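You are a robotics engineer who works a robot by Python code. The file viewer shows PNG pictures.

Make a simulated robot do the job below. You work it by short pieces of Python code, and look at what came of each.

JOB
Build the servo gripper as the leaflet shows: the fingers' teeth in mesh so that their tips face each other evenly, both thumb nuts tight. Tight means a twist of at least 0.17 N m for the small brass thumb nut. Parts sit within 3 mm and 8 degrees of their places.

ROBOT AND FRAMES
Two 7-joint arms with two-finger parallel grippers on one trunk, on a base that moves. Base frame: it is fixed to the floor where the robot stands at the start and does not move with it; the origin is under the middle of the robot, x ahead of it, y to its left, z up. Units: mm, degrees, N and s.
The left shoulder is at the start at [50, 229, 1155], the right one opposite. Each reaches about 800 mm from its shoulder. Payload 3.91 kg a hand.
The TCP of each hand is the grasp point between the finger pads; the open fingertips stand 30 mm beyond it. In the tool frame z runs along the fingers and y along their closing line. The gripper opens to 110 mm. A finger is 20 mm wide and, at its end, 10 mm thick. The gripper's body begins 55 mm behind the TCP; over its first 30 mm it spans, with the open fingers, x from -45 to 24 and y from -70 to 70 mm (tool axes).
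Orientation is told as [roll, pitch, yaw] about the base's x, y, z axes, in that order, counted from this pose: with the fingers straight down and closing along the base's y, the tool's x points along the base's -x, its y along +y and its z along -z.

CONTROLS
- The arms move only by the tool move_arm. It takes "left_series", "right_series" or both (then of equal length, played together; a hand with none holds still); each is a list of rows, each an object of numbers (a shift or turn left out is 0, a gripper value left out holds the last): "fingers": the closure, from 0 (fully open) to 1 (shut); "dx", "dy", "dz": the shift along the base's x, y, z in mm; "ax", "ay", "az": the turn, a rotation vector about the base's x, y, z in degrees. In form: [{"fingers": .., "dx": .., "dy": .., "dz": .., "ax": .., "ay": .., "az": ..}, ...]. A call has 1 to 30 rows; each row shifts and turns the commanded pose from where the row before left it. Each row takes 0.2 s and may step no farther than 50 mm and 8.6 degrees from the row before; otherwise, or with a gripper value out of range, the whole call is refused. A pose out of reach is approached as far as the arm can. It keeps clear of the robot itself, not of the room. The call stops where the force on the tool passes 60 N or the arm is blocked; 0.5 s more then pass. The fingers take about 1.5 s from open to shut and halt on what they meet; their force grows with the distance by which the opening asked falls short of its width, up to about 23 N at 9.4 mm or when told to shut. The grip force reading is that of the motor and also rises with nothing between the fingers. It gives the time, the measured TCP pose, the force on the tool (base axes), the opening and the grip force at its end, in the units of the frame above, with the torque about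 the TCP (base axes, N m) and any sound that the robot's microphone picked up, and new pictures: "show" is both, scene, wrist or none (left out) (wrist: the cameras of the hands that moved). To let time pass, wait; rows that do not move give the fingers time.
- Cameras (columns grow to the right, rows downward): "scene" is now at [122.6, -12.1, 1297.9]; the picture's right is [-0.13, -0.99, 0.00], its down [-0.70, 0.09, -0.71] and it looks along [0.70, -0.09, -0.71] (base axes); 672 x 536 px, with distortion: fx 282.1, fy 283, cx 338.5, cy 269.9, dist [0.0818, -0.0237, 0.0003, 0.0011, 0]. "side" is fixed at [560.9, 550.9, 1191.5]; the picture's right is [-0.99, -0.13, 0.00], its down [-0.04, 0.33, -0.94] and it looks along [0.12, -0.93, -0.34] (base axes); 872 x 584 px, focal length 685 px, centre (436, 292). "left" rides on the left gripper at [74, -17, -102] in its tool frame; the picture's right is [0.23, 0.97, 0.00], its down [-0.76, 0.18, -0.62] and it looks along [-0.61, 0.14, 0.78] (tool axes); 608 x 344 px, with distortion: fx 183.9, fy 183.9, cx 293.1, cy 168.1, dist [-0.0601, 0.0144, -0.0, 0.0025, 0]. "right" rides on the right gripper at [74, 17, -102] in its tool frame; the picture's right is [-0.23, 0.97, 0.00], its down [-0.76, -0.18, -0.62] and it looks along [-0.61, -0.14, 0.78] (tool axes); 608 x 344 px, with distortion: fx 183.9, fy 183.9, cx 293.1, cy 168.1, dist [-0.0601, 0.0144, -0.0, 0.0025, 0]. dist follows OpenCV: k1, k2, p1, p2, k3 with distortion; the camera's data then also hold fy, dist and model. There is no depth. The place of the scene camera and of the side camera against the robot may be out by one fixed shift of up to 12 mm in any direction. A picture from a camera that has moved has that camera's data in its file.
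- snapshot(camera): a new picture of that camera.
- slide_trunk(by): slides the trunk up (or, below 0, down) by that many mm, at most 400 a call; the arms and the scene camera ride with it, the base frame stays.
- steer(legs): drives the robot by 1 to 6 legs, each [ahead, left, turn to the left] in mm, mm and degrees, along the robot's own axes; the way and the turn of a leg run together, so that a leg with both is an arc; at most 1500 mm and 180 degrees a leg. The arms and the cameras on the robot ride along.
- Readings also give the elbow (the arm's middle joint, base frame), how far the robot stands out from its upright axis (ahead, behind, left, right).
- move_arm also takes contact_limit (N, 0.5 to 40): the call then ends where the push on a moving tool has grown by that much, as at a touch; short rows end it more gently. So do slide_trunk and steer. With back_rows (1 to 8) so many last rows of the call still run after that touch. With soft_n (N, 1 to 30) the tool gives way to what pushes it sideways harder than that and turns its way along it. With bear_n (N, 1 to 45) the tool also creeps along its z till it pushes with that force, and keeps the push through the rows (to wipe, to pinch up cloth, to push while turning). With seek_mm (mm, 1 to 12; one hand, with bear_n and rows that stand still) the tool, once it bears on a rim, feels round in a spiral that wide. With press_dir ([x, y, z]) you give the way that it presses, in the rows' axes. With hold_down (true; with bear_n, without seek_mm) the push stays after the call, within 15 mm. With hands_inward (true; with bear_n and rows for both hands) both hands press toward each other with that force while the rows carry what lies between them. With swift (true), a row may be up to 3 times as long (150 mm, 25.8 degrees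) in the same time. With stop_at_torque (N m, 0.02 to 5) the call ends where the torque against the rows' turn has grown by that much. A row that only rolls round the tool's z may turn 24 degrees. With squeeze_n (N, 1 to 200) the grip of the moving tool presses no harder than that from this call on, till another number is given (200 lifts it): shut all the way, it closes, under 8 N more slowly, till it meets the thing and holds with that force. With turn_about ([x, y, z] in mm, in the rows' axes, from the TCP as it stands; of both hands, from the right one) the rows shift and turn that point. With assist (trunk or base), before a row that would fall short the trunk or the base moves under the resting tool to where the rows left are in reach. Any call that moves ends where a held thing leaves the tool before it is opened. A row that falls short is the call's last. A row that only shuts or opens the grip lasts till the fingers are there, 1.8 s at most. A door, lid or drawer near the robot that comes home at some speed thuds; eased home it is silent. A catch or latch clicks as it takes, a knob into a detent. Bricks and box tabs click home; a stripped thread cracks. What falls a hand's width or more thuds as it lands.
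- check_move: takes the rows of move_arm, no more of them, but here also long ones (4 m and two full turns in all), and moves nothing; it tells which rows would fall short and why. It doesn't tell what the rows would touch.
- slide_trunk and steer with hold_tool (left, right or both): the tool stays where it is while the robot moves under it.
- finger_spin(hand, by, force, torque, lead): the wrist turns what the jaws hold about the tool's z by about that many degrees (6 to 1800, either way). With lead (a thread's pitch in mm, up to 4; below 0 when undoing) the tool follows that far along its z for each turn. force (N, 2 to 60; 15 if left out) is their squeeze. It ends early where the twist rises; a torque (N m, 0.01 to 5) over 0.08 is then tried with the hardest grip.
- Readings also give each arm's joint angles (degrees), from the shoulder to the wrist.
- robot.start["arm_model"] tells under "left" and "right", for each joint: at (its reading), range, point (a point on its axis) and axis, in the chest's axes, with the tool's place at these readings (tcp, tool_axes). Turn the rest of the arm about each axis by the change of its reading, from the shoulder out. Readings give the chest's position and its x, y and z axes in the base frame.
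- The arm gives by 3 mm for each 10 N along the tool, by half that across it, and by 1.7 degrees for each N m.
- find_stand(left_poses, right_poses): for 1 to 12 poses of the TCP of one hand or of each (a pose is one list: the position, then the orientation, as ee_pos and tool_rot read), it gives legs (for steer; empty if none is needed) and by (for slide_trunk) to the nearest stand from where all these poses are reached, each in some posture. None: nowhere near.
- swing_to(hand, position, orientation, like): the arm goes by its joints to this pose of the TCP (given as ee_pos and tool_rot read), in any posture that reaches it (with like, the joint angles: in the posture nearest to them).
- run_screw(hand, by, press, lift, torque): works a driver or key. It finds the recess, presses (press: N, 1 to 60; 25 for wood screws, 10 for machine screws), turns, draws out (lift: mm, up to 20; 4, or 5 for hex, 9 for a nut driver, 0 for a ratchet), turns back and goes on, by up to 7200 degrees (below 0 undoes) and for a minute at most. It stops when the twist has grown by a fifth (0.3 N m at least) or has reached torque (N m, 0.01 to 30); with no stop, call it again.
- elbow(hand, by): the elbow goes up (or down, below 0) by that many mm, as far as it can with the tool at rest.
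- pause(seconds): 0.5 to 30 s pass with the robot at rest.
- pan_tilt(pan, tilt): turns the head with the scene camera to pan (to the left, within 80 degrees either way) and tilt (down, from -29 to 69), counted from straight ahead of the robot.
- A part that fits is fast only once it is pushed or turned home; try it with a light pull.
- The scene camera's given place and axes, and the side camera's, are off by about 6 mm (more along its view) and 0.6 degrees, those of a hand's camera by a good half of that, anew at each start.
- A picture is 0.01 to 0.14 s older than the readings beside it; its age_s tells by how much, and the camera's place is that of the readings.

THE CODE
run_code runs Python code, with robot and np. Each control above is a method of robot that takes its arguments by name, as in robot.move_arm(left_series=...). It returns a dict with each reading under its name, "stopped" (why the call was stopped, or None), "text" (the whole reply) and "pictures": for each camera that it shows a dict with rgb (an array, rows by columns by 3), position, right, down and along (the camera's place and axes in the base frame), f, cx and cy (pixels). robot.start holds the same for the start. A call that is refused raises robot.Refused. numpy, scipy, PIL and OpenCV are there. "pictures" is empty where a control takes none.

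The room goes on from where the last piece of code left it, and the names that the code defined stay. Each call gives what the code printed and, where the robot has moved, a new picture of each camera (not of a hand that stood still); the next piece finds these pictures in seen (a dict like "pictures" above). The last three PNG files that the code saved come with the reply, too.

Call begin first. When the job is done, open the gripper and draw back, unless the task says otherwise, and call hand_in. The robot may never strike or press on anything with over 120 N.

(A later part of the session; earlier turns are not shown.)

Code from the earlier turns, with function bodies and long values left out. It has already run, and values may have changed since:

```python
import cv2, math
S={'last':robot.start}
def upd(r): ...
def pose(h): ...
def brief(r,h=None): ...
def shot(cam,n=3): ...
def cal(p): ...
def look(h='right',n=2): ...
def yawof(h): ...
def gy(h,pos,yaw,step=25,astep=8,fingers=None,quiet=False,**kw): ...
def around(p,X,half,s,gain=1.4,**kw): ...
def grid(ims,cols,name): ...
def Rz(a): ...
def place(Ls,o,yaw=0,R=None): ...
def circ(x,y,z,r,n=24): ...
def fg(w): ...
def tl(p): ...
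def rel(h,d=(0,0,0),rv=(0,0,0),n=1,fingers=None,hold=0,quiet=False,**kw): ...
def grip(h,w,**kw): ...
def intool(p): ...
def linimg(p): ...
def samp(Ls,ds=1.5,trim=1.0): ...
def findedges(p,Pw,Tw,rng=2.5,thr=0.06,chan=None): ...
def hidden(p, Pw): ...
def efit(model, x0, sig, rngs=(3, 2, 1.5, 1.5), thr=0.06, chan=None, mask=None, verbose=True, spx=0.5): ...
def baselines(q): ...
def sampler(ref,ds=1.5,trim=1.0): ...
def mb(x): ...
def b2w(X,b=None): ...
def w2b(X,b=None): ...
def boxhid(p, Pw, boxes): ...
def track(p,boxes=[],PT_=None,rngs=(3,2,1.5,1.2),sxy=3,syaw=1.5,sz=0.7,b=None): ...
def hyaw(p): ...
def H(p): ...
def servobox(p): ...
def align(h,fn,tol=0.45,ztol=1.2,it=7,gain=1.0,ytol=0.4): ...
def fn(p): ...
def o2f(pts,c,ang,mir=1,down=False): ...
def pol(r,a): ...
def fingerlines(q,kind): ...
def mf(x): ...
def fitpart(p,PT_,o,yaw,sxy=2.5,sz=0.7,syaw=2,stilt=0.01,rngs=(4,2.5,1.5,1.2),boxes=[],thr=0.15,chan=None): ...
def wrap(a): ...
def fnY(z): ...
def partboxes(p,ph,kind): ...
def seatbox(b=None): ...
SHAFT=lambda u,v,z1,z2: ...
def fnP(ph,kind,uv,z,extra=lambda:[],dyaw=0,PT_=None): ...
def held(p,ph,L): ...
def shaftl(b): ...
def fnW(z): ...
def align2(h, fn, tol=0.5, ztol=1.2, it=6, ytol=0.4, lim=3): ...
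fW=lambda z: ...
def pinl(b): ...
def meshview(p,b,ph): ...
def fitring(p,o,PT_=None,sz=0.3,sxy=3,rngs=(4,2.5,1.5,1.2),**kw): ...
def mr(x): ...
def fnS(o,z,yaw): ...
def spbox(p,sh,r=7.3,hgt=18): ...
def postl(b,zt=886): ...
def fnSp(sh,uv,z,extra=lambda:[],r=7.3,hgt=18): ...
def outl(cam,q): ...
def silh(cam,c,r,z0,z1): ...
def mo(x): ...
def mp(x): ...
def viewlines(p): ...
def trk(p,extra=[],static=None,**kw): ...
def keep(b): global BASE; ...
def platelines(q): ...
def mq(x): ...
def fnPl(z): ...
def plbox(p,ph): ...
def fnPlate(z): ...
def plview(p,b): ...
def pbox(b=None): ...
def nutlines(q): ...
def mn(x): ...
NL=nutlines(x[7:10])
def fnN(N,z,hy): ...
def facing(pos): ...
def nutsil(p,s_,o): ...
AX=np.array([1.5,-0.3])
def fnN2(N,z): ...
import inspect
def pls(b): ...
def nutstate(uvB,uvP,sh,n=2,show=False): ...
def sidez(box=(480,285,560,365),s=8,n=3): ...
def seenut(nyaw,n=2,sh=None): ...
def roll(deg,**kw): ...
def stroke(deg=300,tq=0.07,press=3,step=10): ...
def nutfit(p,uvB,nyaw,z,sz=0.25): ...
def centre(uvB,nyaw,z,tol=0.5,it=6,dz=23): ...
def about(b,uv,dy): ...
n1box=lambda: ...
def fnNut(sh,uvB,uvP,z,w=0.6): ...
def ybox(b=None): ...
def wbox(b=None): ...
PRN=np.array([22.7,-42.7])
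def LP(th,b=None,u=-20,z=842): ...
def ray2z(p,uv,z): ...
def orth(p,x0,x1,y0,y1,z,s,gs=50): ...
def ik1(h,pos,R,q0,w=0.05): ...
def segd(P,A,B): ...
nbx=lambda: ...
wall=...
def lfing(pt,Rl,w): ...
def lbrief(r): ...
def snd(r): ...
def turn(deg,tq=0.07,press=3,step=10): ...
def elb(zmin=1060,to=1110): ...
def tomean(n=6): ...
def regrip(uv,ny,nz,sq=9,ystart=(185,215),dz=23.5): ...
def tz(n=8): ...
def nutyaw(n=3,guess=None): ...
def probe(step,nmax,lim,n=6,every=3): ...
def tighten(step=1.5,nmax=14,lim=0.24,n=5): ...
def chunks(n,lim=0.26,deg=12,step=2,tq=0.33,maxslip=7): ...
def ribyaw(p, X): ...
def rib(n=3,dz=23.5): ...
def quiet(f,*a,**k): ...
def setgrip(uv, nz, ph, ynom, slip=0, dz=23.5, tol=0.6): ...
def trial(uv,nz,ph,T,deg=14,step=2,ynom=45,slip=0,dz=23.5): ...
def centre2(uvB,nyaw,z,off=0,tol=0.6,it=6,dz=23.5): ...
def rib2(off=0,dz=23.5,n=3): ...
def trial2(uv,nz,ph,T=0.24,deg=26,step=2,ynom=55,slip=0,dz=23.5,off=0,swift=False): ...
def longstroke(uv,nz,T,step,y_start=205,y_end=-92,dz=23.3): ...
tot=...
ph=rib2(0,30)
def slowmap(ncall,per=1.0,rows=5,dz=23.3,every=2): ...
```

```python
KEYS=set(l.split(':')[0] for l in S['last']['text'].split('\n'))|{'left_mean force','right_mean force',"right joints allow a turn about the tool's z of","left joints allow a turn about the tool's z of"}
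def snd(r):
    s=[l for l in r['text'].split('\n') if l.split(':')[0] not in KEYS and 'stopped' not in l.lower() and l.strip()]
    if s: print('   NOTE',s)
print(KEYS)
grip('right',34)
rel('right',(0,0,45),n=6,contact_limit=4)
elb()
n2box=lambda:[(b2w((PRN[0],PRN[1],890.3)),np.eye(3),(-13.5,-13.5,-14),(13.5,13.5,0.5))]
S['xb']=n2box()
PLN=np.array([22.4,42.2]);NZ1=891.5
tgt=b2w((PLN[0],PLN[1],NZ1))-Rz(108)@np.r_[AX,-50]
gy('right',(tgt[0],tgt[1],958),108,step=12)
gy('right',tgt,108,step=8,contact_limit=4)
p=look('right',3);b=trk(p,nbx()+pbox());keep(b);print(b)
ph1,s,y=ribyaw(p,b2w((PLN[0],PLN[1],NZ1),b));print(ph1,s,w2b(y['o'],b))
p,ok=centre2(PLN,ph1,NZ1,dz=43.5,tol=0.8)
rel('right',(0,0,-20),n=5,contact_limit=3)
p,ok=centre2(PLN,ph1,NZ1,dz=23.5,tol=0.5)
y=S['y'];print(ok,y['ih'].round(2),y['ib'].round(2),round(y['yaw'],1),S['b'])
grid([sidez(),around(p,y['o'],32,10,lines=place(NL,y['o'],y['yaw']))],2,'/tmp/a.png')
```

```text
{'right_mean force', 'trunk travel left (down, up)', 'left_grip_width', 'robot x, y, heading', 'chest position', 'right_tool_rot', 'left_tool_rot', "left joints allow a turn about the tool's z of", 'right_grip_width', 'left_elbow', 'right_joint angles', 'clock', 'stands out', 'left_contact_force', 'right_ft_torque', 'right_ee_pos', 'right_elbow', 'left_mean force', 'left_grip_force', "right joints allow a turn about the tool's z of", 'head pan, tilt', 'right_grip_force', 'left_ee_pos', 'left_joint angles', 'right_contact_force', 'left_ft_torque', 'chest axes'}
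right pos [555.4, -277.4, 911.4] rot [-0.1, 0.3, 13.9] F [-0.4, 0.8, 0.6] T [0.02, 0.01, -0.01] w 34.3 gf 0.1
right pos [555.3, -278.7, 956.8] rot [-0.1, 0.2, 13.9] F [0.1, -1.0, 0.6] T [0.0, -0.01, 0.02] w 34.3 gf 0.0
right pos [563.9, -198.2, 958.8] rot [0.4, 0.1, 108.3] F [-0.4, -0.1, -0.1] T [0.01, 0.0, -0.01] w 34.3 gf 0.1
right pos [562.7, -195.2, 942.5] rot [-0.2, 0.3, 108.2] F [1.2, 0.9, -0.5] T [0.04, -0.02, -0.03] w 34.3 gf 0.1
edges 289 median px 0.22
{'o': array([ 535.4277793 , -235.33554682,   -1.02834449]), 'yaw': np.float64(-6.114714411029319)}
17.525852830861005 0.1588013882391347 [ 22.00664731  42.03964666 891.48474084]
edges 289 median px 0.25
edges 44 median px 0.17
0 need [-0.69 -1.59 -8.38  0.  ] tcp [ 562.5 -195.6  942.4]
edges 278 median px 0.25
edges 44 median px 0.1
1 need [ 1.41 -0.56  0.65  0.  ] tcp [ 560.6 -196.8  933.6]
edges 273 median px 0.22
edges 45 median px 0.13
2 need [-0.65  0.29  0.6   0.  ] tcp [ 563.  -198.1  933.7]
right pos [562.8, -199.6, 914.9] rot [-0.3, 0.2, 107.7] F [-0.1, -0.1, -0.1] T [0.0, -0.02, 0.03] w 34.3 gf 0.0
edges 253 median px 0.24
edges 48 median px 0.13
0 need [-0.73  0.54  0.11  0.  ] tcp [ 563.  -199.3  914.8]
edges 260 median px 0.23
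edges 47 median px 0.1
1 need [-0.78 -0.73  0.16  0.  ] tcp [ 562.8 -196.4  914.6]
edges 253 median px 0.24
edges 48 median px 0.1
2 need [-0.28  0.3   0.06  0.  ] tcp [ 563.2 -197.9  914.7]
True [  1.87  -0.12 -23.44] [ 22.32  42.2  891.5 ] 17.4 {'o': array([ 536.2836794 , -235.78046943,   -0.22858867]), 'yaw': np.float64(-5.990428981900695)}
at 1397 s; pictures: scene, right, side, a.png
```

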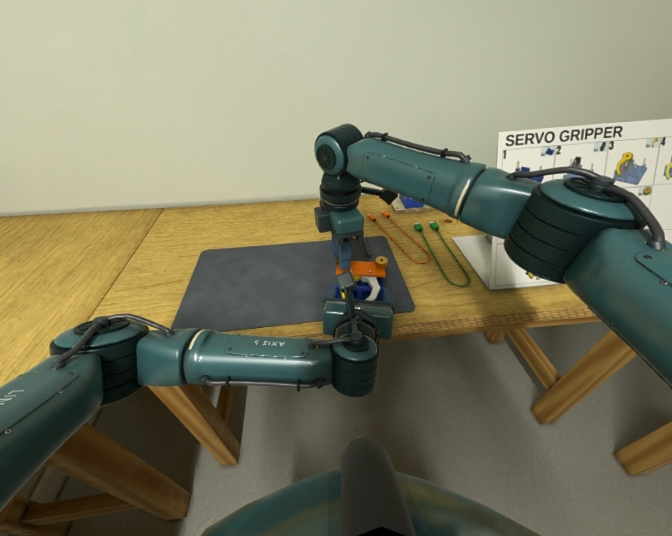

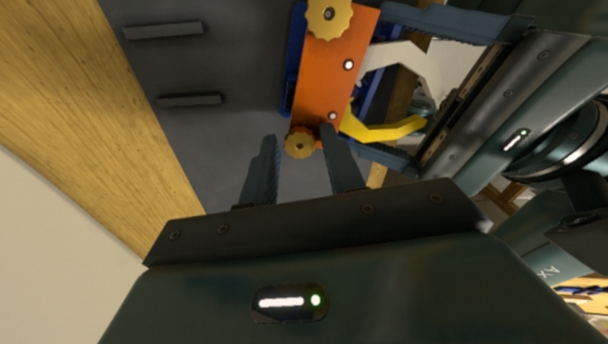

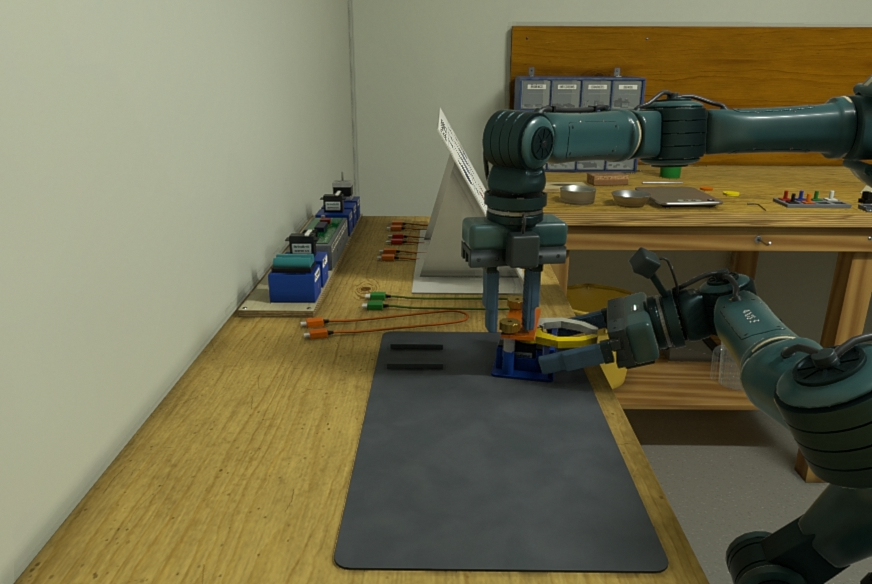

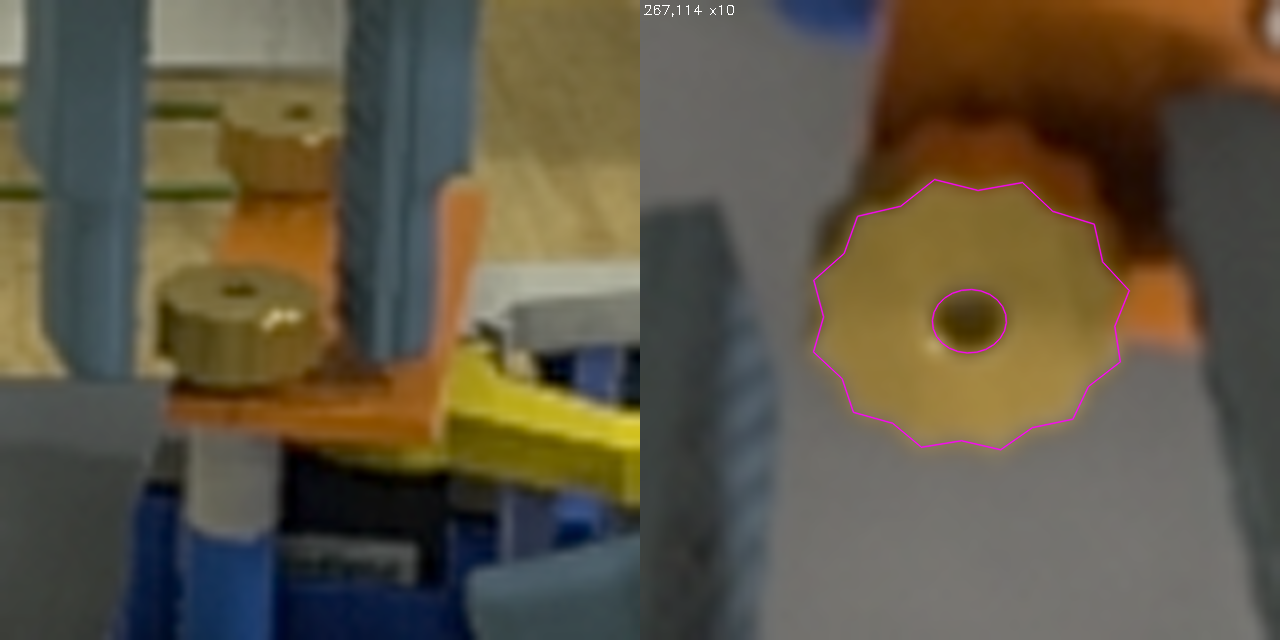

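```python
LOG={'L':[],'R':[]};CUM={'L':0.0,'R':0.0}
def newgrip(uv,nz,y_start=208,dz=23.3):
    quiet(grip,'right',34)
    rel('right',(0,0,20),n=3,quiet=True)
    d=y_start-yawof('right');rel('right',(0,0,0),(0,0,d),n=max(2,int(abs(d)/14)+1),quiet=True)
    quiet(elb)
    ph=rib2(0,dz+20)
    quiet(centre2,uv,ph,nz,dz=dz+20,tol=0.9);rel('right',(0,0,-20),n=4,quiet=True,contact_limit=3)
    p,ok=quiet(centre2,uv,ph,nz,dz=dz,tol=0.5);ih=S['y']['ih']
    quiet(grip,'right',0,squeeze_n=7);r=quiet(grip,'right',0,squeeze_n=200)
    print('grip at yaw %.0f'%yawof('right'),'ih',ih.round(1),'w',r['right_grip_width'],'F',r['right_contact_force'],'base',S['b']['o'].round(1),round(S['b']['yaw'],1))
def track_turn(key,n=99,deg=12,rows=6,T=0.3,dz=23.3,lead=0.8,stop=None):
    ph=rib2(0,dz,2)
    for k in range(n):
        y0=yawof('right')
        if y0-deg<-94: break
        r=upd(robot.move_arm(right_series=[dict(az=-deg/rows,dz=-lead*deg/360/rows)]*rows,stop_at_torque=T));snd(r)
        t=r['right_ft_torque'][2];F=r['right_contact_force']
        p=cal(shot('right',2));a,s,y=ribyaw(p,p['tcp']+H(p)@np.r_[AX,-dz]);mv=(ph-a+6)%30-6;ph=a;CUM[key]+=mv
        h=y0-yawof('right');LOG[key].append((CUM[key],mv,h,t))
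        print('yaw %.0f hand %.1f nut %.1f cum %.0f Tz %.2f'%(yawof('right'),h,mv,CUM[key],t),'F',F,r['stopped'] or '')
        if r['stopped'] or (stop and stop()): break
newgrip(PLN,891.5)
track_turn('L',rows=4)
```

```text
grip at yaw 208 ih [  1.6  -0.5 -22.6] w 23.3 F [-0.9, -0.2, 0.3] base [ 536.  -236.2    0.2] -5.7
yaw 196 hand 12.1 nut 12.4 cum 12 Tz 0.02 F [0.0, 0.8, -1.0] 
yaw 184 hand 11.6 nut 11.7 cum 24 Tz 0.04 F [-0.6, 0.2, 0.2] 
yaw 172 hand 12.2 nut 12.3 cum 36 Tz 0.02 F [-0.5, 0.6, -1.2] 
yaw 160 hand 12.0 nut 11.9 cum 48 Tz -0.01 F [-0.7, -0.9, -2.2] 
yaw 148 hand 11.9 nut 11.8 cum 60 Tz 0.03 F [-0.2, 0.9, 0.2] 
yaw 136 hand 12.1 nut 11.8 cum 72 Tz 0.01 F [-0.2, 0.0, 0.4] 
yaw 124 hand 11.9 nut 11.9 cum 84 Tz -0.02 F [-1.5, -0.9, -0.6] 
yaw 112 hand 12.1 nut 11.8 cum 96 Tz -0.02 F [-3.1, -0.8, 0.1] 
yaw 100 hand 11.9 nut 11.9 cum 108 Tz 0.04 F [-3.2, -0.6, 0.6] 
yaw 88 hand 12.0 nut 12.6 cum 120 Tz 0.02 F [-3.7, -1.5, -0.6] 
yaw 76 hand 12.1 nut 11.4 cum 132 Tz 0.02 F [-3.3, -1.6, 0.3] 
yaw 64 hand 11.9 nut 12.0 cum 144 Tz 0.01 F [-3.3, -1.6, -0.2] 
yaw 52 hand 12.1 nut 11.5 cum 155 Tz -0.01 F [-3.2, -1.2, 0.3] 
yaw 40 hand 11.9 nut 11.5 cum 167 Tz 0.04 F [-2.9, 0.3, -1.7] 
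yaw 28 hand 12.0 nut 12.5 cum 179 Tz 0.06 F [-2.4, 0.0, -1.2] 
yaw 16 hand 12.0 nut 10.4 cum 189 Tz 0.07 F [-3.3, 1.0, 0.5] 
yaw 4 hand 12.4 nut 11.7 cum 201 Tz 0.03 F [-3.6, -0.6, -0.3] 
yaw -8 hand 11.5 nut 11.6 cum 213 Tz 0.05 F [-3.8, -0.8, -1.5] 
yaw -20 hand 12.3 nut 11.8 cum 224 Tz 0.02 F [-3.6, -0.5, -0.8] 
yaw -32 hand 11.8 nut 6.6 cum 231 Tz 0.02 F [-2.7, -1.1, 1.1] 
yaw -44 hand 12.2 nut 11.4 cum 242 Tz 0.05 F [-2.2, -1.7, -0.4] 
yaw -56 hand 11.9 nut 11.1 cum 254 Tz 0.04 F [-2.7, -1.2, -1.6] 
yaw -68 hand 12.1 nut 9.4 cum 263 Tz 0.07 F [-2.0, -1.1, 0.0] 
yaw -79 hand 11.6 nut 12.5 cum 275 Tz 0.07 F [-1.9, -0.9, 0.2] 
yaw -91 hand 12.0 nut 11.6 cum 287 Tz 0.08 F [-1.9, -0.9, -1.6]
at 1441 s; pictures: scene, right, side
```

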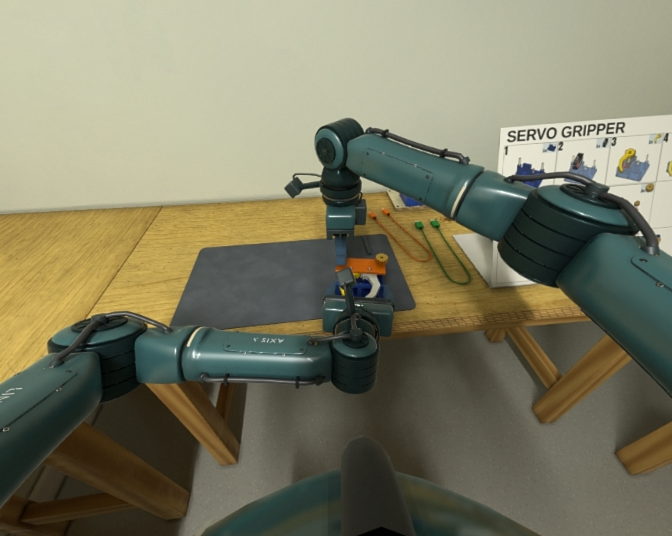

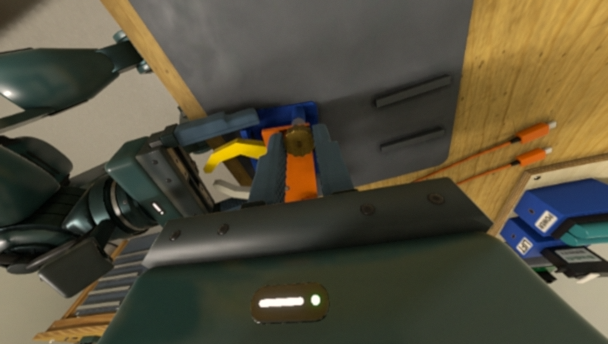

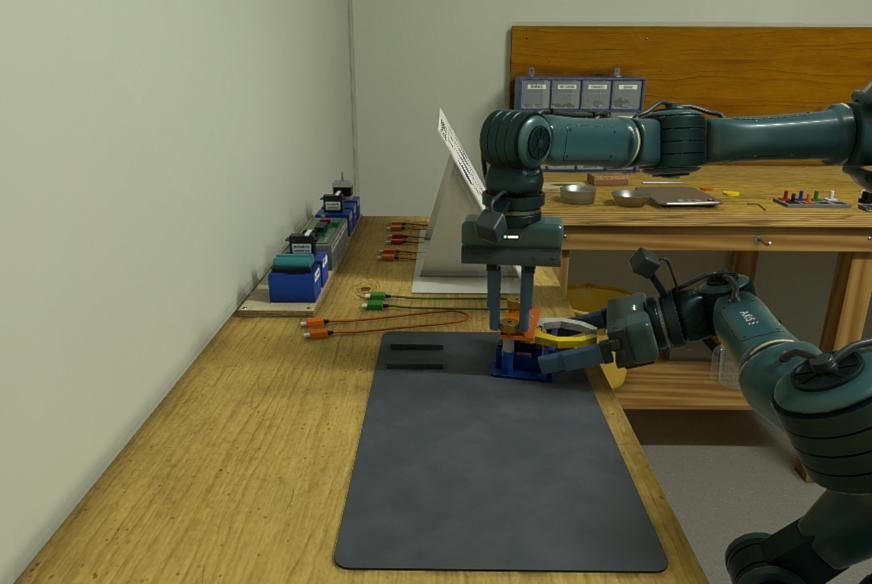

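```python
newgrip(PLN,890.8)
track_turn('L',rows=6)
```

```text
grip at yaw 208 ih [  1.6  -0.7 -22.7] w 23.1 F [-0.5, -0.5, -0.4] base [ 535.1 -237.8    0.7] -5.9
yaw 197 hand 11.6 nut 9.6 cum 297 Tz 0.12 F [1.3, -0.5, -0.1] 
yaw 185 hand 12.0 nut 10.6 cum 307 Tz 0.07 F [0.5, -2.5, -0.7] 
yaw 173 hand 12.0 nut 11.0 cum 318 Tz 0.05 F [-0.4, 0.5, -0.3] 
yaw 160 hand 12.1 nut 12.2 cum 330 Tz 0.14 F [-0.5, -1.7, -0.4] 
yaw 149 hand 11.7 nut 11.8 cum 342 Tz 0.16 F [-0.1, 0.0, 0.4] 
yaw 137 hand 12.2 nut 12.0 cum 354 Tz 0.13 F [-0.6, -0.9, 1.1] 
yaw 125 hand 11.9 nut 9.9 cum 364 Tz 0.20 F [-0.3, -3.8, 2.0] 
yaw 113 hand 11.8 nut 11.2 cum 375 Tz 0.20 F [0.5, -0.2, -0.3] 
yaw 101 hand 12.3 nut 8.5 cum 384 Tz 0.12 F [-1.5, -0.7, 2.7] 
yaw 88 hand 12.1 nut 1.9 cum 386 Tz 0.09 F [-2.5, -0.5, 0.7] 
yaw 77 hand 11.8 nut 1.2 cum 387 Tz 0.17 F [0.3, 0.4, 0.3] 
yaw 65 hand 12.0 nut -1.0 cum 386 Tz 0.10 F [0.1, 1.8, -0.1] 
yaw 52 hand 12.3 nut 2.9 cum 389 Tz 0.19 F [-0.3, 0.3, 0.5] 
yaw 40 hand 12.0 nut 1.9 cum 391 Tz 0.09 F [-2.0, -1.0, -0.8] 
yaw 28 hand 12.0 nut -1.4 cum 389 Tz 0.14 F [-0.6, -1.8, 0.8] 
yaw 16 hand 12.3 nut 2.4 cum 392 Tz 0.07 F [0.0, 0.2, 0.0] 
yaw 5 hand 11.4 nut 1.5 cum 393 Tz 0.14 F [1.0, -2.0, 0.5] 
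yaw -8 hand 12.2 nut -0.2 cum 393 Tz 0.06 F [-0.9, -0.2, 0.1] 
yaw -19 hand 11.9 nut 1.6 cum 394 Tz 0.11 F [0.8, -1.3, -2.2] 
yaw -32 hand 12.1 nut 0.1 cum 395 Tz 0.10 F [-0.9, -0.9, -0.4] 
yaw -43 hand 11.6 nut 0.1 cum 395 Tz 0.17 F [-1.5, -2.7, 0.3] 
yaw -55 hand 12.4 nut 2.1 cum 397 Tz 0.09 F [-1.4, -2.8, -2.3] 
yaw -67 hand 11.8 nut 1.7 cum 398 Tz 0.10 F [-3.6, -1.8, 0.4] 
yaw -80 hand 12.2 nut 1.3 cum 400 Tz 0.01 F [-0.1, 0.8, 1.2] 
yaw -91 hand 11.8 nut 0.6 cum 400 Tz 0.17 F [0.1, -2.0, 3.3]
at 1493 s; pictures: scene, side
```

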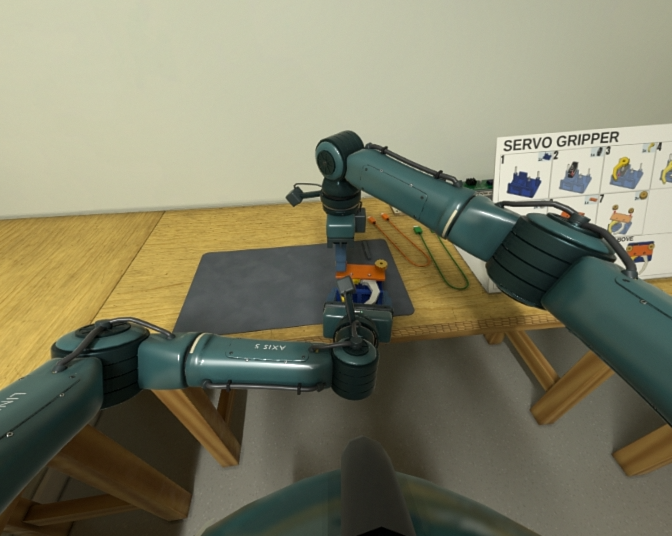

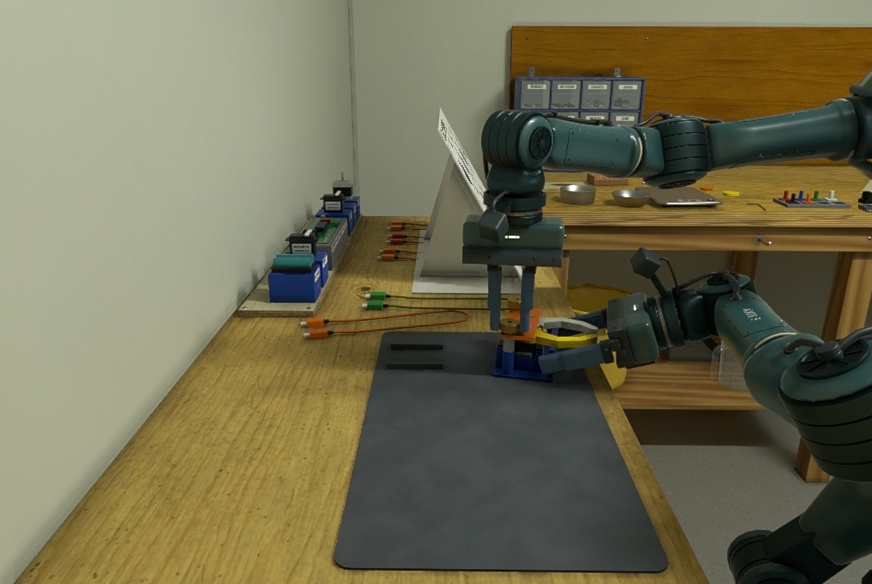

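```python
newgrip(PLN,890.4,y_start=120)
def creep(key,goal,nmax=80,per=2.0,rows=10,dz=23.3,every=3):
    ph=rib2(0,dz);c0=CUM[key];Ts=[]
    for k in range(nmax):
        if yawof('right')-per<-94: break
        r=upd(robot.move_arm(right_series=[dict(az=-per/rows)]*rows));snd(r);Ts.append(r['right_ft_torque'][2])
        if k%every==every-1:
            p=cal(shot('right',2));a,s,y=ribyaw(p,p['tcp']+H(p)@np.r_[AX,-dz]);CUM[key]+=(ph-a+15)%30-15;ph=a
            print('yaw %.1f nut +%.1f'%(yawof('right'),CUM[key]-c0),'Tz',Ts[-every:],'F',r['right_contact_force'],'z',r['right_ee_pos'][2],'t',r['clock'])
            if CUM[key]-c0>=goal: break
creep('L',40)
grid([sidez()],1,'/tmp/a.png')
```

```text
grip at yaw 120 ih [  1.9  -0.1 -23.5] w 23.2 F [0.0, -0.1, 0.3] base [ 536.1 -235.7    0.6] -6.0
yaw 114.4 nut +-0.1 Tz [0.06, 0.03, 0.06] F [-1.6, 0.1, 1.3] z 913.2 t 1512.8
yaw 108.5 nut +1.3 Tz [0.06, 0.13, 0.11] F [0.5, -0.5, -0.2] z 913.1 t 1519.1
yaw 102.3 nut +5.1 Tz [0.12, 0.17, 0.11] F [1.5, 0.3, 0.6] z 912.9 t 1526.2
yaw 96.5 nut +10.6 Tz [0.07, 0.16, 0.12] F [-1.3, 0.3, 1.8] z 912.8 t 1533.8
yaw 90.3 nut +14.5 Tz [0.14, 0.15, 0.1] F [0.8, 1.0, -0.5] z 913.5 t 1540.6
yaw 84.3 nut +19.9 Tz [0.16, 0.09, 0.08] F [1.4, -0.7, 0.6] z 914.1 t 1548.0
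yaw 78.5 nut +22.7 Tz [0.11, 0.14, 0.12] F [0.6, 0.4, -0.1] z 914.2 t 1554.5
yaw 72.2 nut +24.9 Tz [0.11, 0.11, 0.06] F [1.0, 0.1, 1.6] z 914.1 t 1560.9
yaw 66.5 nut +25.8 Tz [0.05, 0.08, 0.11] F [-2.0, 0.0, 0.2] z 914.6 t 1567.2
yaw 60.5 nut +30.4 Tz [0.07, 0.15, 0.08] F [0.9, -1.5, -0.5] z 914.1 t 1574.2
yaw 54.5 nut +33.9 Tz [0.04, 0.16, 0.13] F [0.6, 0.0, -0.2] z 913.1 t 1580.8
yaw 48.4 nut +38.8 Tz [0.13, 0.15, 0.09] F [-0.4, -0.8, -0.1] z 913.3 t 1587.3
yaw 42.4 nut +43.1 Tz [0.16, 0.1, 0.07] F [0.7, 0.7, 1.0] z 913.4 t 1593.7
at 1594 s; pictures: scene, right, side, a.png
```

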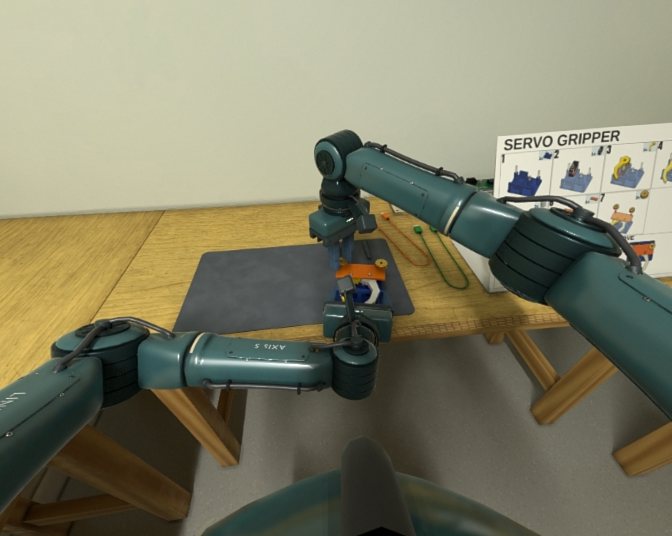

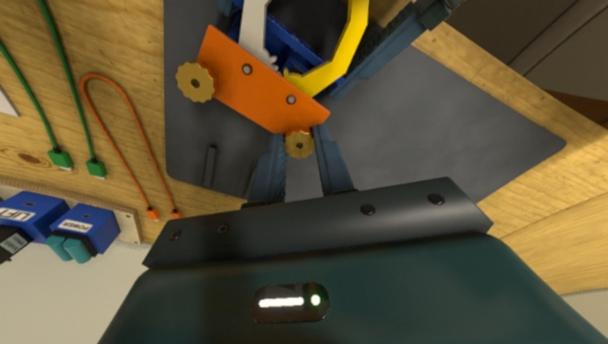

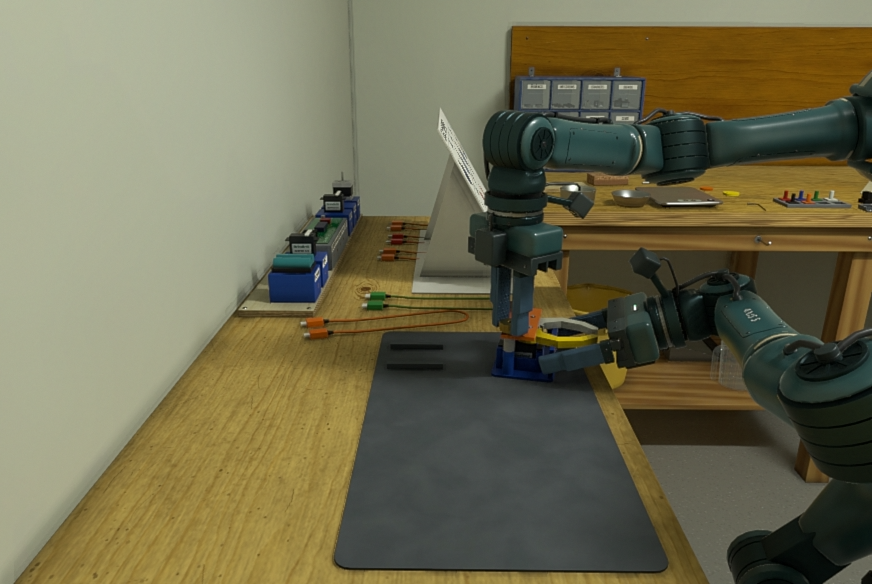

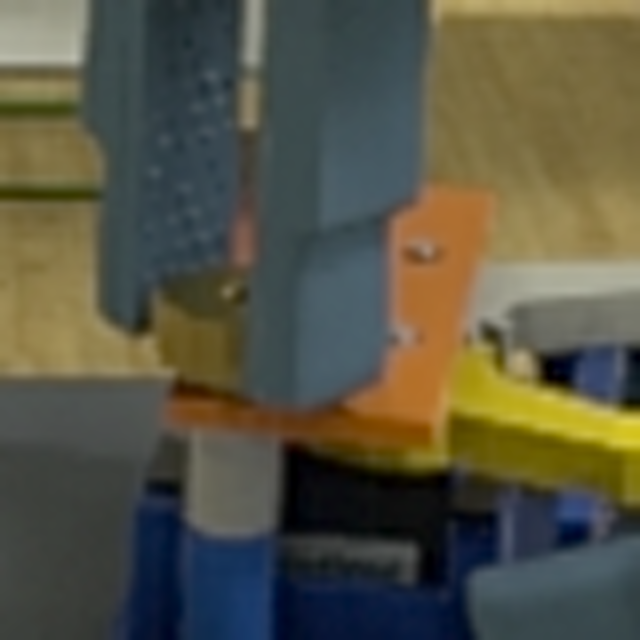

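```python
track_turn('L',n=8,rows=6,lead=0)
def tonut(uv,nz,yaw,xb):
    quiet(grip,'right',34)
    rel('right',(0,0,45),n=6,contact_limit=4,quiet=True)
    quiet(elb);S['xb']=xb()
    tgt=b2w((uv[0],uv[1],nz))-Rz(yaw)@np.r_[AX,-50]
    gy('right',(tgt[0],tgt[1],958),yaw,step=12,quiet=True)
    gy('right',tgt,yaw,step=8,contact_limit=4,quiet=True)
    p=look('right',3);b=trk(p,nbx()+pbox());keep(b);print(b)
    ph,s,y=ribyaw(p,b2w((uv[0],uv[1],nz),b));print(ph,s,w2b(y['o'],b))
    quiet(centre2,uv,ph,nz,dz=43.3,tol=0.8)
    rel('right',(0,0,-20),n=5,contact_limit=3,quiet=True)
    p,ok=quiet(centre2,uv,ph,nz,dz=23.3,tol=0.5);print(ok,S['y']['ih'].round(2))
    quiet(grip,'right',0,squeeze_n=7);r=grip('right',0,squeeze_n=200)
tonut(PRN,890.2,70,n1box)
track_turn('R',n=12,rows=6,lead=0)
```

```text
yaw 31 hand 11.8 nut -1.5 cum 442 Tz 0.09 F [-0.1, 1.5, -0.4] 
yaw 18 hand 12.1 nut 2.8 cum 445 Tz 0.12 F [1.6, 1.7, 1.3] 
yaw 6 hand 12.4 nut -2.5 cum 442 Tz 0.07 F [0.1, 1.5, 0.9] 
yaw -6 hand 11.7 nut 3.3 cum 445 Tz 0.15 F [0.0, -2.2, 1.7] 
yaw -18 hand 11.9 nut 0.4 cum 446 Tz 0.08 F [0.2, 0.0, 0.3] 
yaw -29 hand 11.9 nut -0.3 cum 445 Tz 0.15 F [-0.1, 0.5, 0.2] 
yaw -42 hand 12.2 nut -0.2 cum 445 Tz 0.06 F [0.9, -0.1, -1.1] 
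yaw -54 hand 12.1 nut 2.2 cum 448 Tz 0.18 F [0.1, -0.3, -0.2] 
edges 248 median px 0.2
{'o': array([ 536.88303442, -232.86032947,   -0.61593072]), 'yaw': np.float64(-5.848687673020792)}
6.8240904691963085 0.1509663616703476 [ 23.43831726 -42.4665985  890.21889087]
True [  1.89  -0.55 -23.68]
right pos [554.0, -278.6, 913.5] rot [0.0, 0.4, 69.9] F [1.1, 0.6, -0.1] T [0.03, 0.02, 0.02] w 23.1 gf 22.0
yaw 58 hand 11.8 nut 0.9 cum 1 Tz 0.16 F [0.4, 0.7, 0.5] 
yaw 46 hand 11.8 nut 1.0 cum 2 Tz 0.15 F [-0.5, -1.5, 0.1] 
yaw 34 hand 12.3 nut 0.4 cum 2 Tz 0.10 F [1.2, -3.2, 0.4] 
yaw 22 hand 12.1 nut 1.2 cum 4 Tz 0.07 F [0.9, -2.7, 1.5] 
yaw 10 hand 11.5 nut -0.3 cum 3 Tz 0.16 F [-0.1, -0.8, 1.7] 
yaw -2 hand 12.1 nut 1.3 cum 5 Tz 0.15 F [0.5, -1.2, -0.1] 
yaw -14 hand 12.2 nut 0.4 cum 5 Tz 0.14 F [-0.6, 0.2, 1.5] 
yaw -26 hand 11.9 nut 0.9 cum 6 Tz 0.05 F [-0.7, 0.3, 0.4] 
yaw -38 hand 12.3 nut 2.7 cum 9 Tz 0.14 F [0.0, 0.4, -0.1] 
yaw -50 hand 11.6 nut -0.1 cum 8 Tz 0.14 F [0.5, -0.3, -0.4] 
yaw -62 hand 12.2 nut 1.1 cum 10 Tz 0.19 F [0.1, 0.2, 0.3] 
yaw -74 hand 12.1 nut -0.8 cum 9 Tz 0.06 F [0.5, 0.6, -0.3]
at 1649 s; pictures: scene, right, side
```

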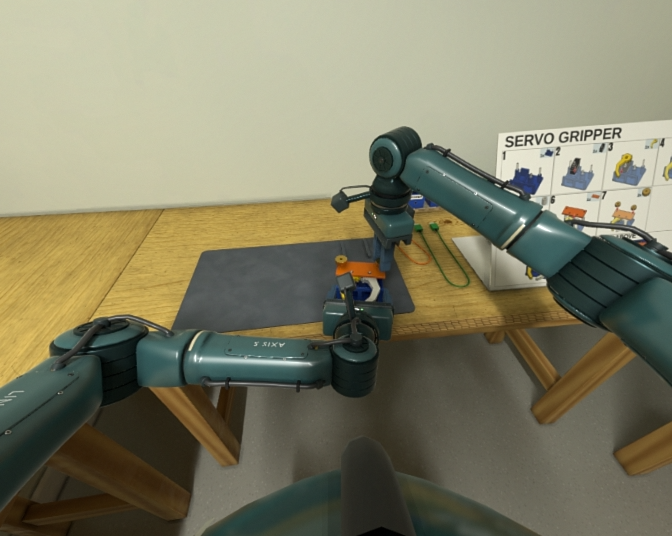

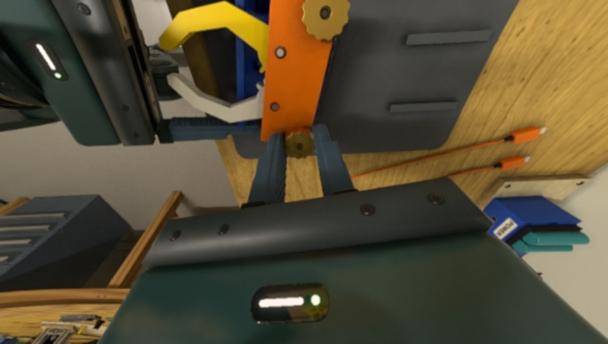

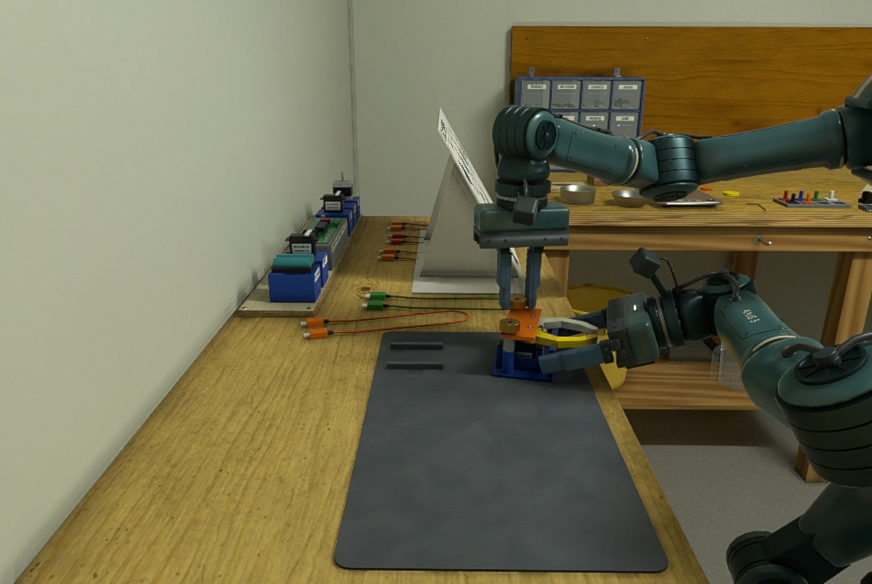

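```python
grip('right',40)
rel('right',(0,0,40),n=6,contact_limit=4,quiet=True)
elb()
S['xb']=[]
gy('right',(572,-240,950),-5,step=10,contact_limit=4)
def both(n=4):
    p=look('right',n);b=trk(p,nbx()+pbox());out=[]
    for uv in (PLN,PRN):
        a,s,y=ribyaw(p,b2w((uv[0],uv[1],890.2),b));out.append((round(a,1),round(s,1),w2b(y['o'],b).round(1)))
    print(S['last']['clock'],out,b['o'].round(1),round(b['yaw'],2));return p,b
quietp=both()
for k in range(2):
    r=upd(robot.pause(seconds=30));snd(r);p,b=both()
grid([around(p,b2w((0,0,870),b),(90,70),7)],1,'/tmp/a.png')
```

```text
right pos [555.0, -277.8, 913.0] rot [-0.1, 0.3, -74.2] F [0.9, 0.0, -1.0] T [0.01, -0.02, 0.0] w 40.1 gf 0.0
right pos [570.7, -239.8, 947.5] rot [0.2, 0.1, -5.1] F [-0.7, -0.4, 0.8] T [-0.01, -0.01, 0.02] w 40.1 gf 0.0
edges 187 median px 0.26
1655.1 [(np.float64(19.0), np.float64(0.1), array([ 22.5,  42.1, 890.3])), (np.float64(28.3), np.float64(0.1), array([ 23.7, -42.5, 890.3]))] [ 537.3 -235.8   -1.2] -6.2
edges 184 median px 0.26
1685.6 [(np.float64(18.9), np.float64(0.1), array([ 22.6,  42. , 890.3])), (np.float64(28.3), np.float64(0.1), array([ 23.6, -42.6, 890.3]))] [ 537.3 -235.6   -1.2] -5.99
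edges 185 median px 0.25
1716.1 [(np.float64(19.1), np.float64(0.1), array([ 22.6,  42. , 890.3])), (np.float64(28.4), np.float64(0.1), array([ 23.5, -42.6, 890.3]))] [ 537.3 -235.6   -1.2] -5.96
at 1716 s; pictures: scene, right, side, a.png
```

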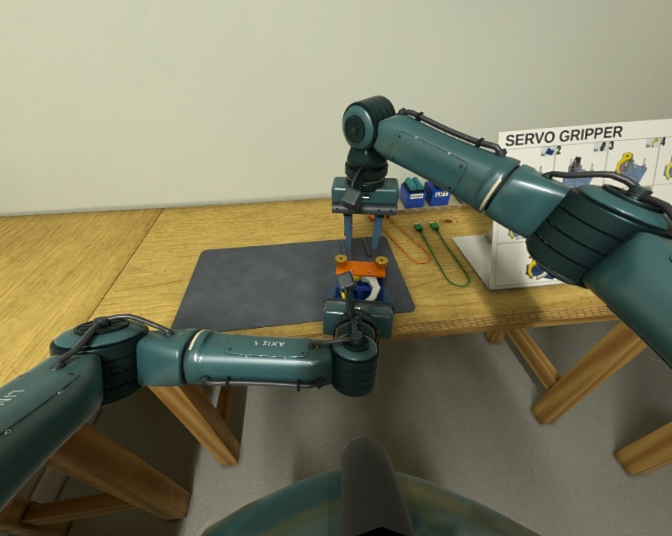

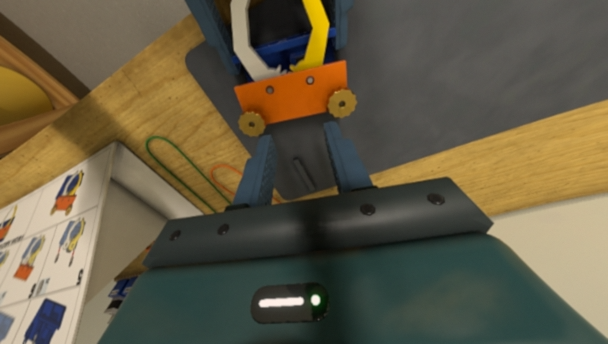

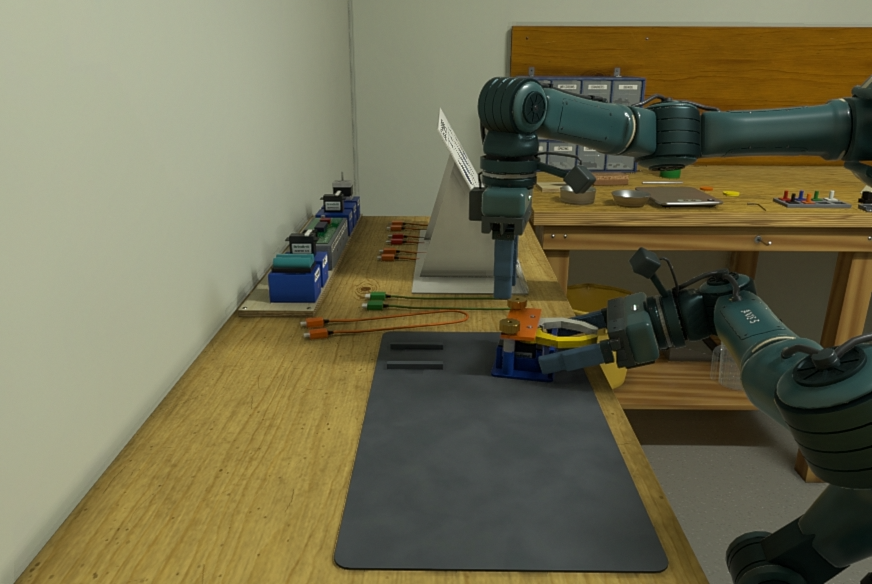

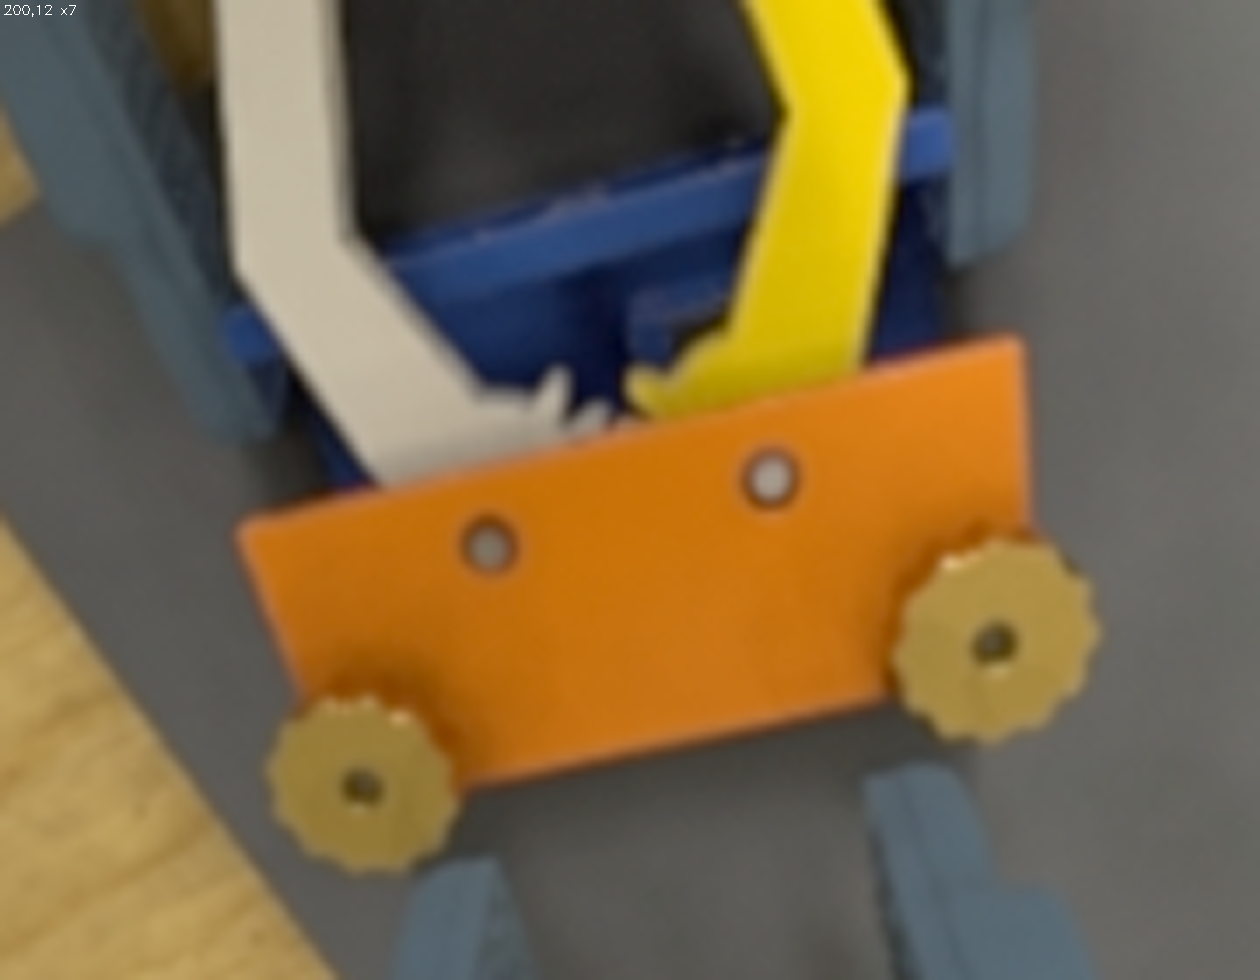

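```python
gy('right',(572,-240,985),-5,step=10)
pt,Rl=pose('left');o=np.array([536.6,-235.6,pt[2]])
n=24;row=dict(dx=7.0/n,dy=1.6/n,az=11.5/n)
print(robot.check_move(left_series=[row]*n,turn_about=[float(v) for v in o-pt])['text']) if 'turn_about' in inspect.signature(robot.check_move).parameters else None
r=upd(robot.move_arm(left_series=[row]*n,turn_about=[float(v) for v in o-pt],contact_limit=10));snd(r);brief(r,'left');print(r['left_joint angles'],r['left_elbow'])
r=upd(robot.pause(seconds=1));print(r['left_mean force'],r['left_ft_torque'])
BASE={'o':np.array([543.6,-234,0]),'yaw':5.6}
p=look('right',3);b=trk(p,nbx()+pbox(),rngs=(5,4,3,2,1.5),sxy=5,syaw=3);print(b);keep(b)
grid([around(p,b2w((0,0,870),b),(90,70),5,lines=place(wall,b['o'],b['yaw'])),cv2.resize(sidez((480,270,660,410),5),(900,700))],2,'/tmp/a.png')
```

```text
right pos [570.6, -239.1, 986.2] rot [-0.2, -0.1, -4.7] F [0.5, 0.1, -0.6] T [-0.02, -0.01, -0.02] w 40.1 gf 0.0
left pos [497.7, -238.6, 855.5] rot [0.3, 70.0, -174.7] F [0.4, 0.2, 0.3] T [-0.03, -0.05, -0.11] w 91.5 gf 22.2
[57.3, 7.4, -91.7, 97.8, -12.6, -95.5, -86.5] [309.4, 43.0, 939.9]
[0.55, -0.56, 0.01] [0.01, -0.02, -0.05]
edges 223 median px 0.3
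{'o': array([ 543.37555734, -233.7441602 ,   -1.89336795]), 'yaw': np.float64(5.249204001153754)}
at 1724 s; pictures: scene, right, left, side, a.png
```

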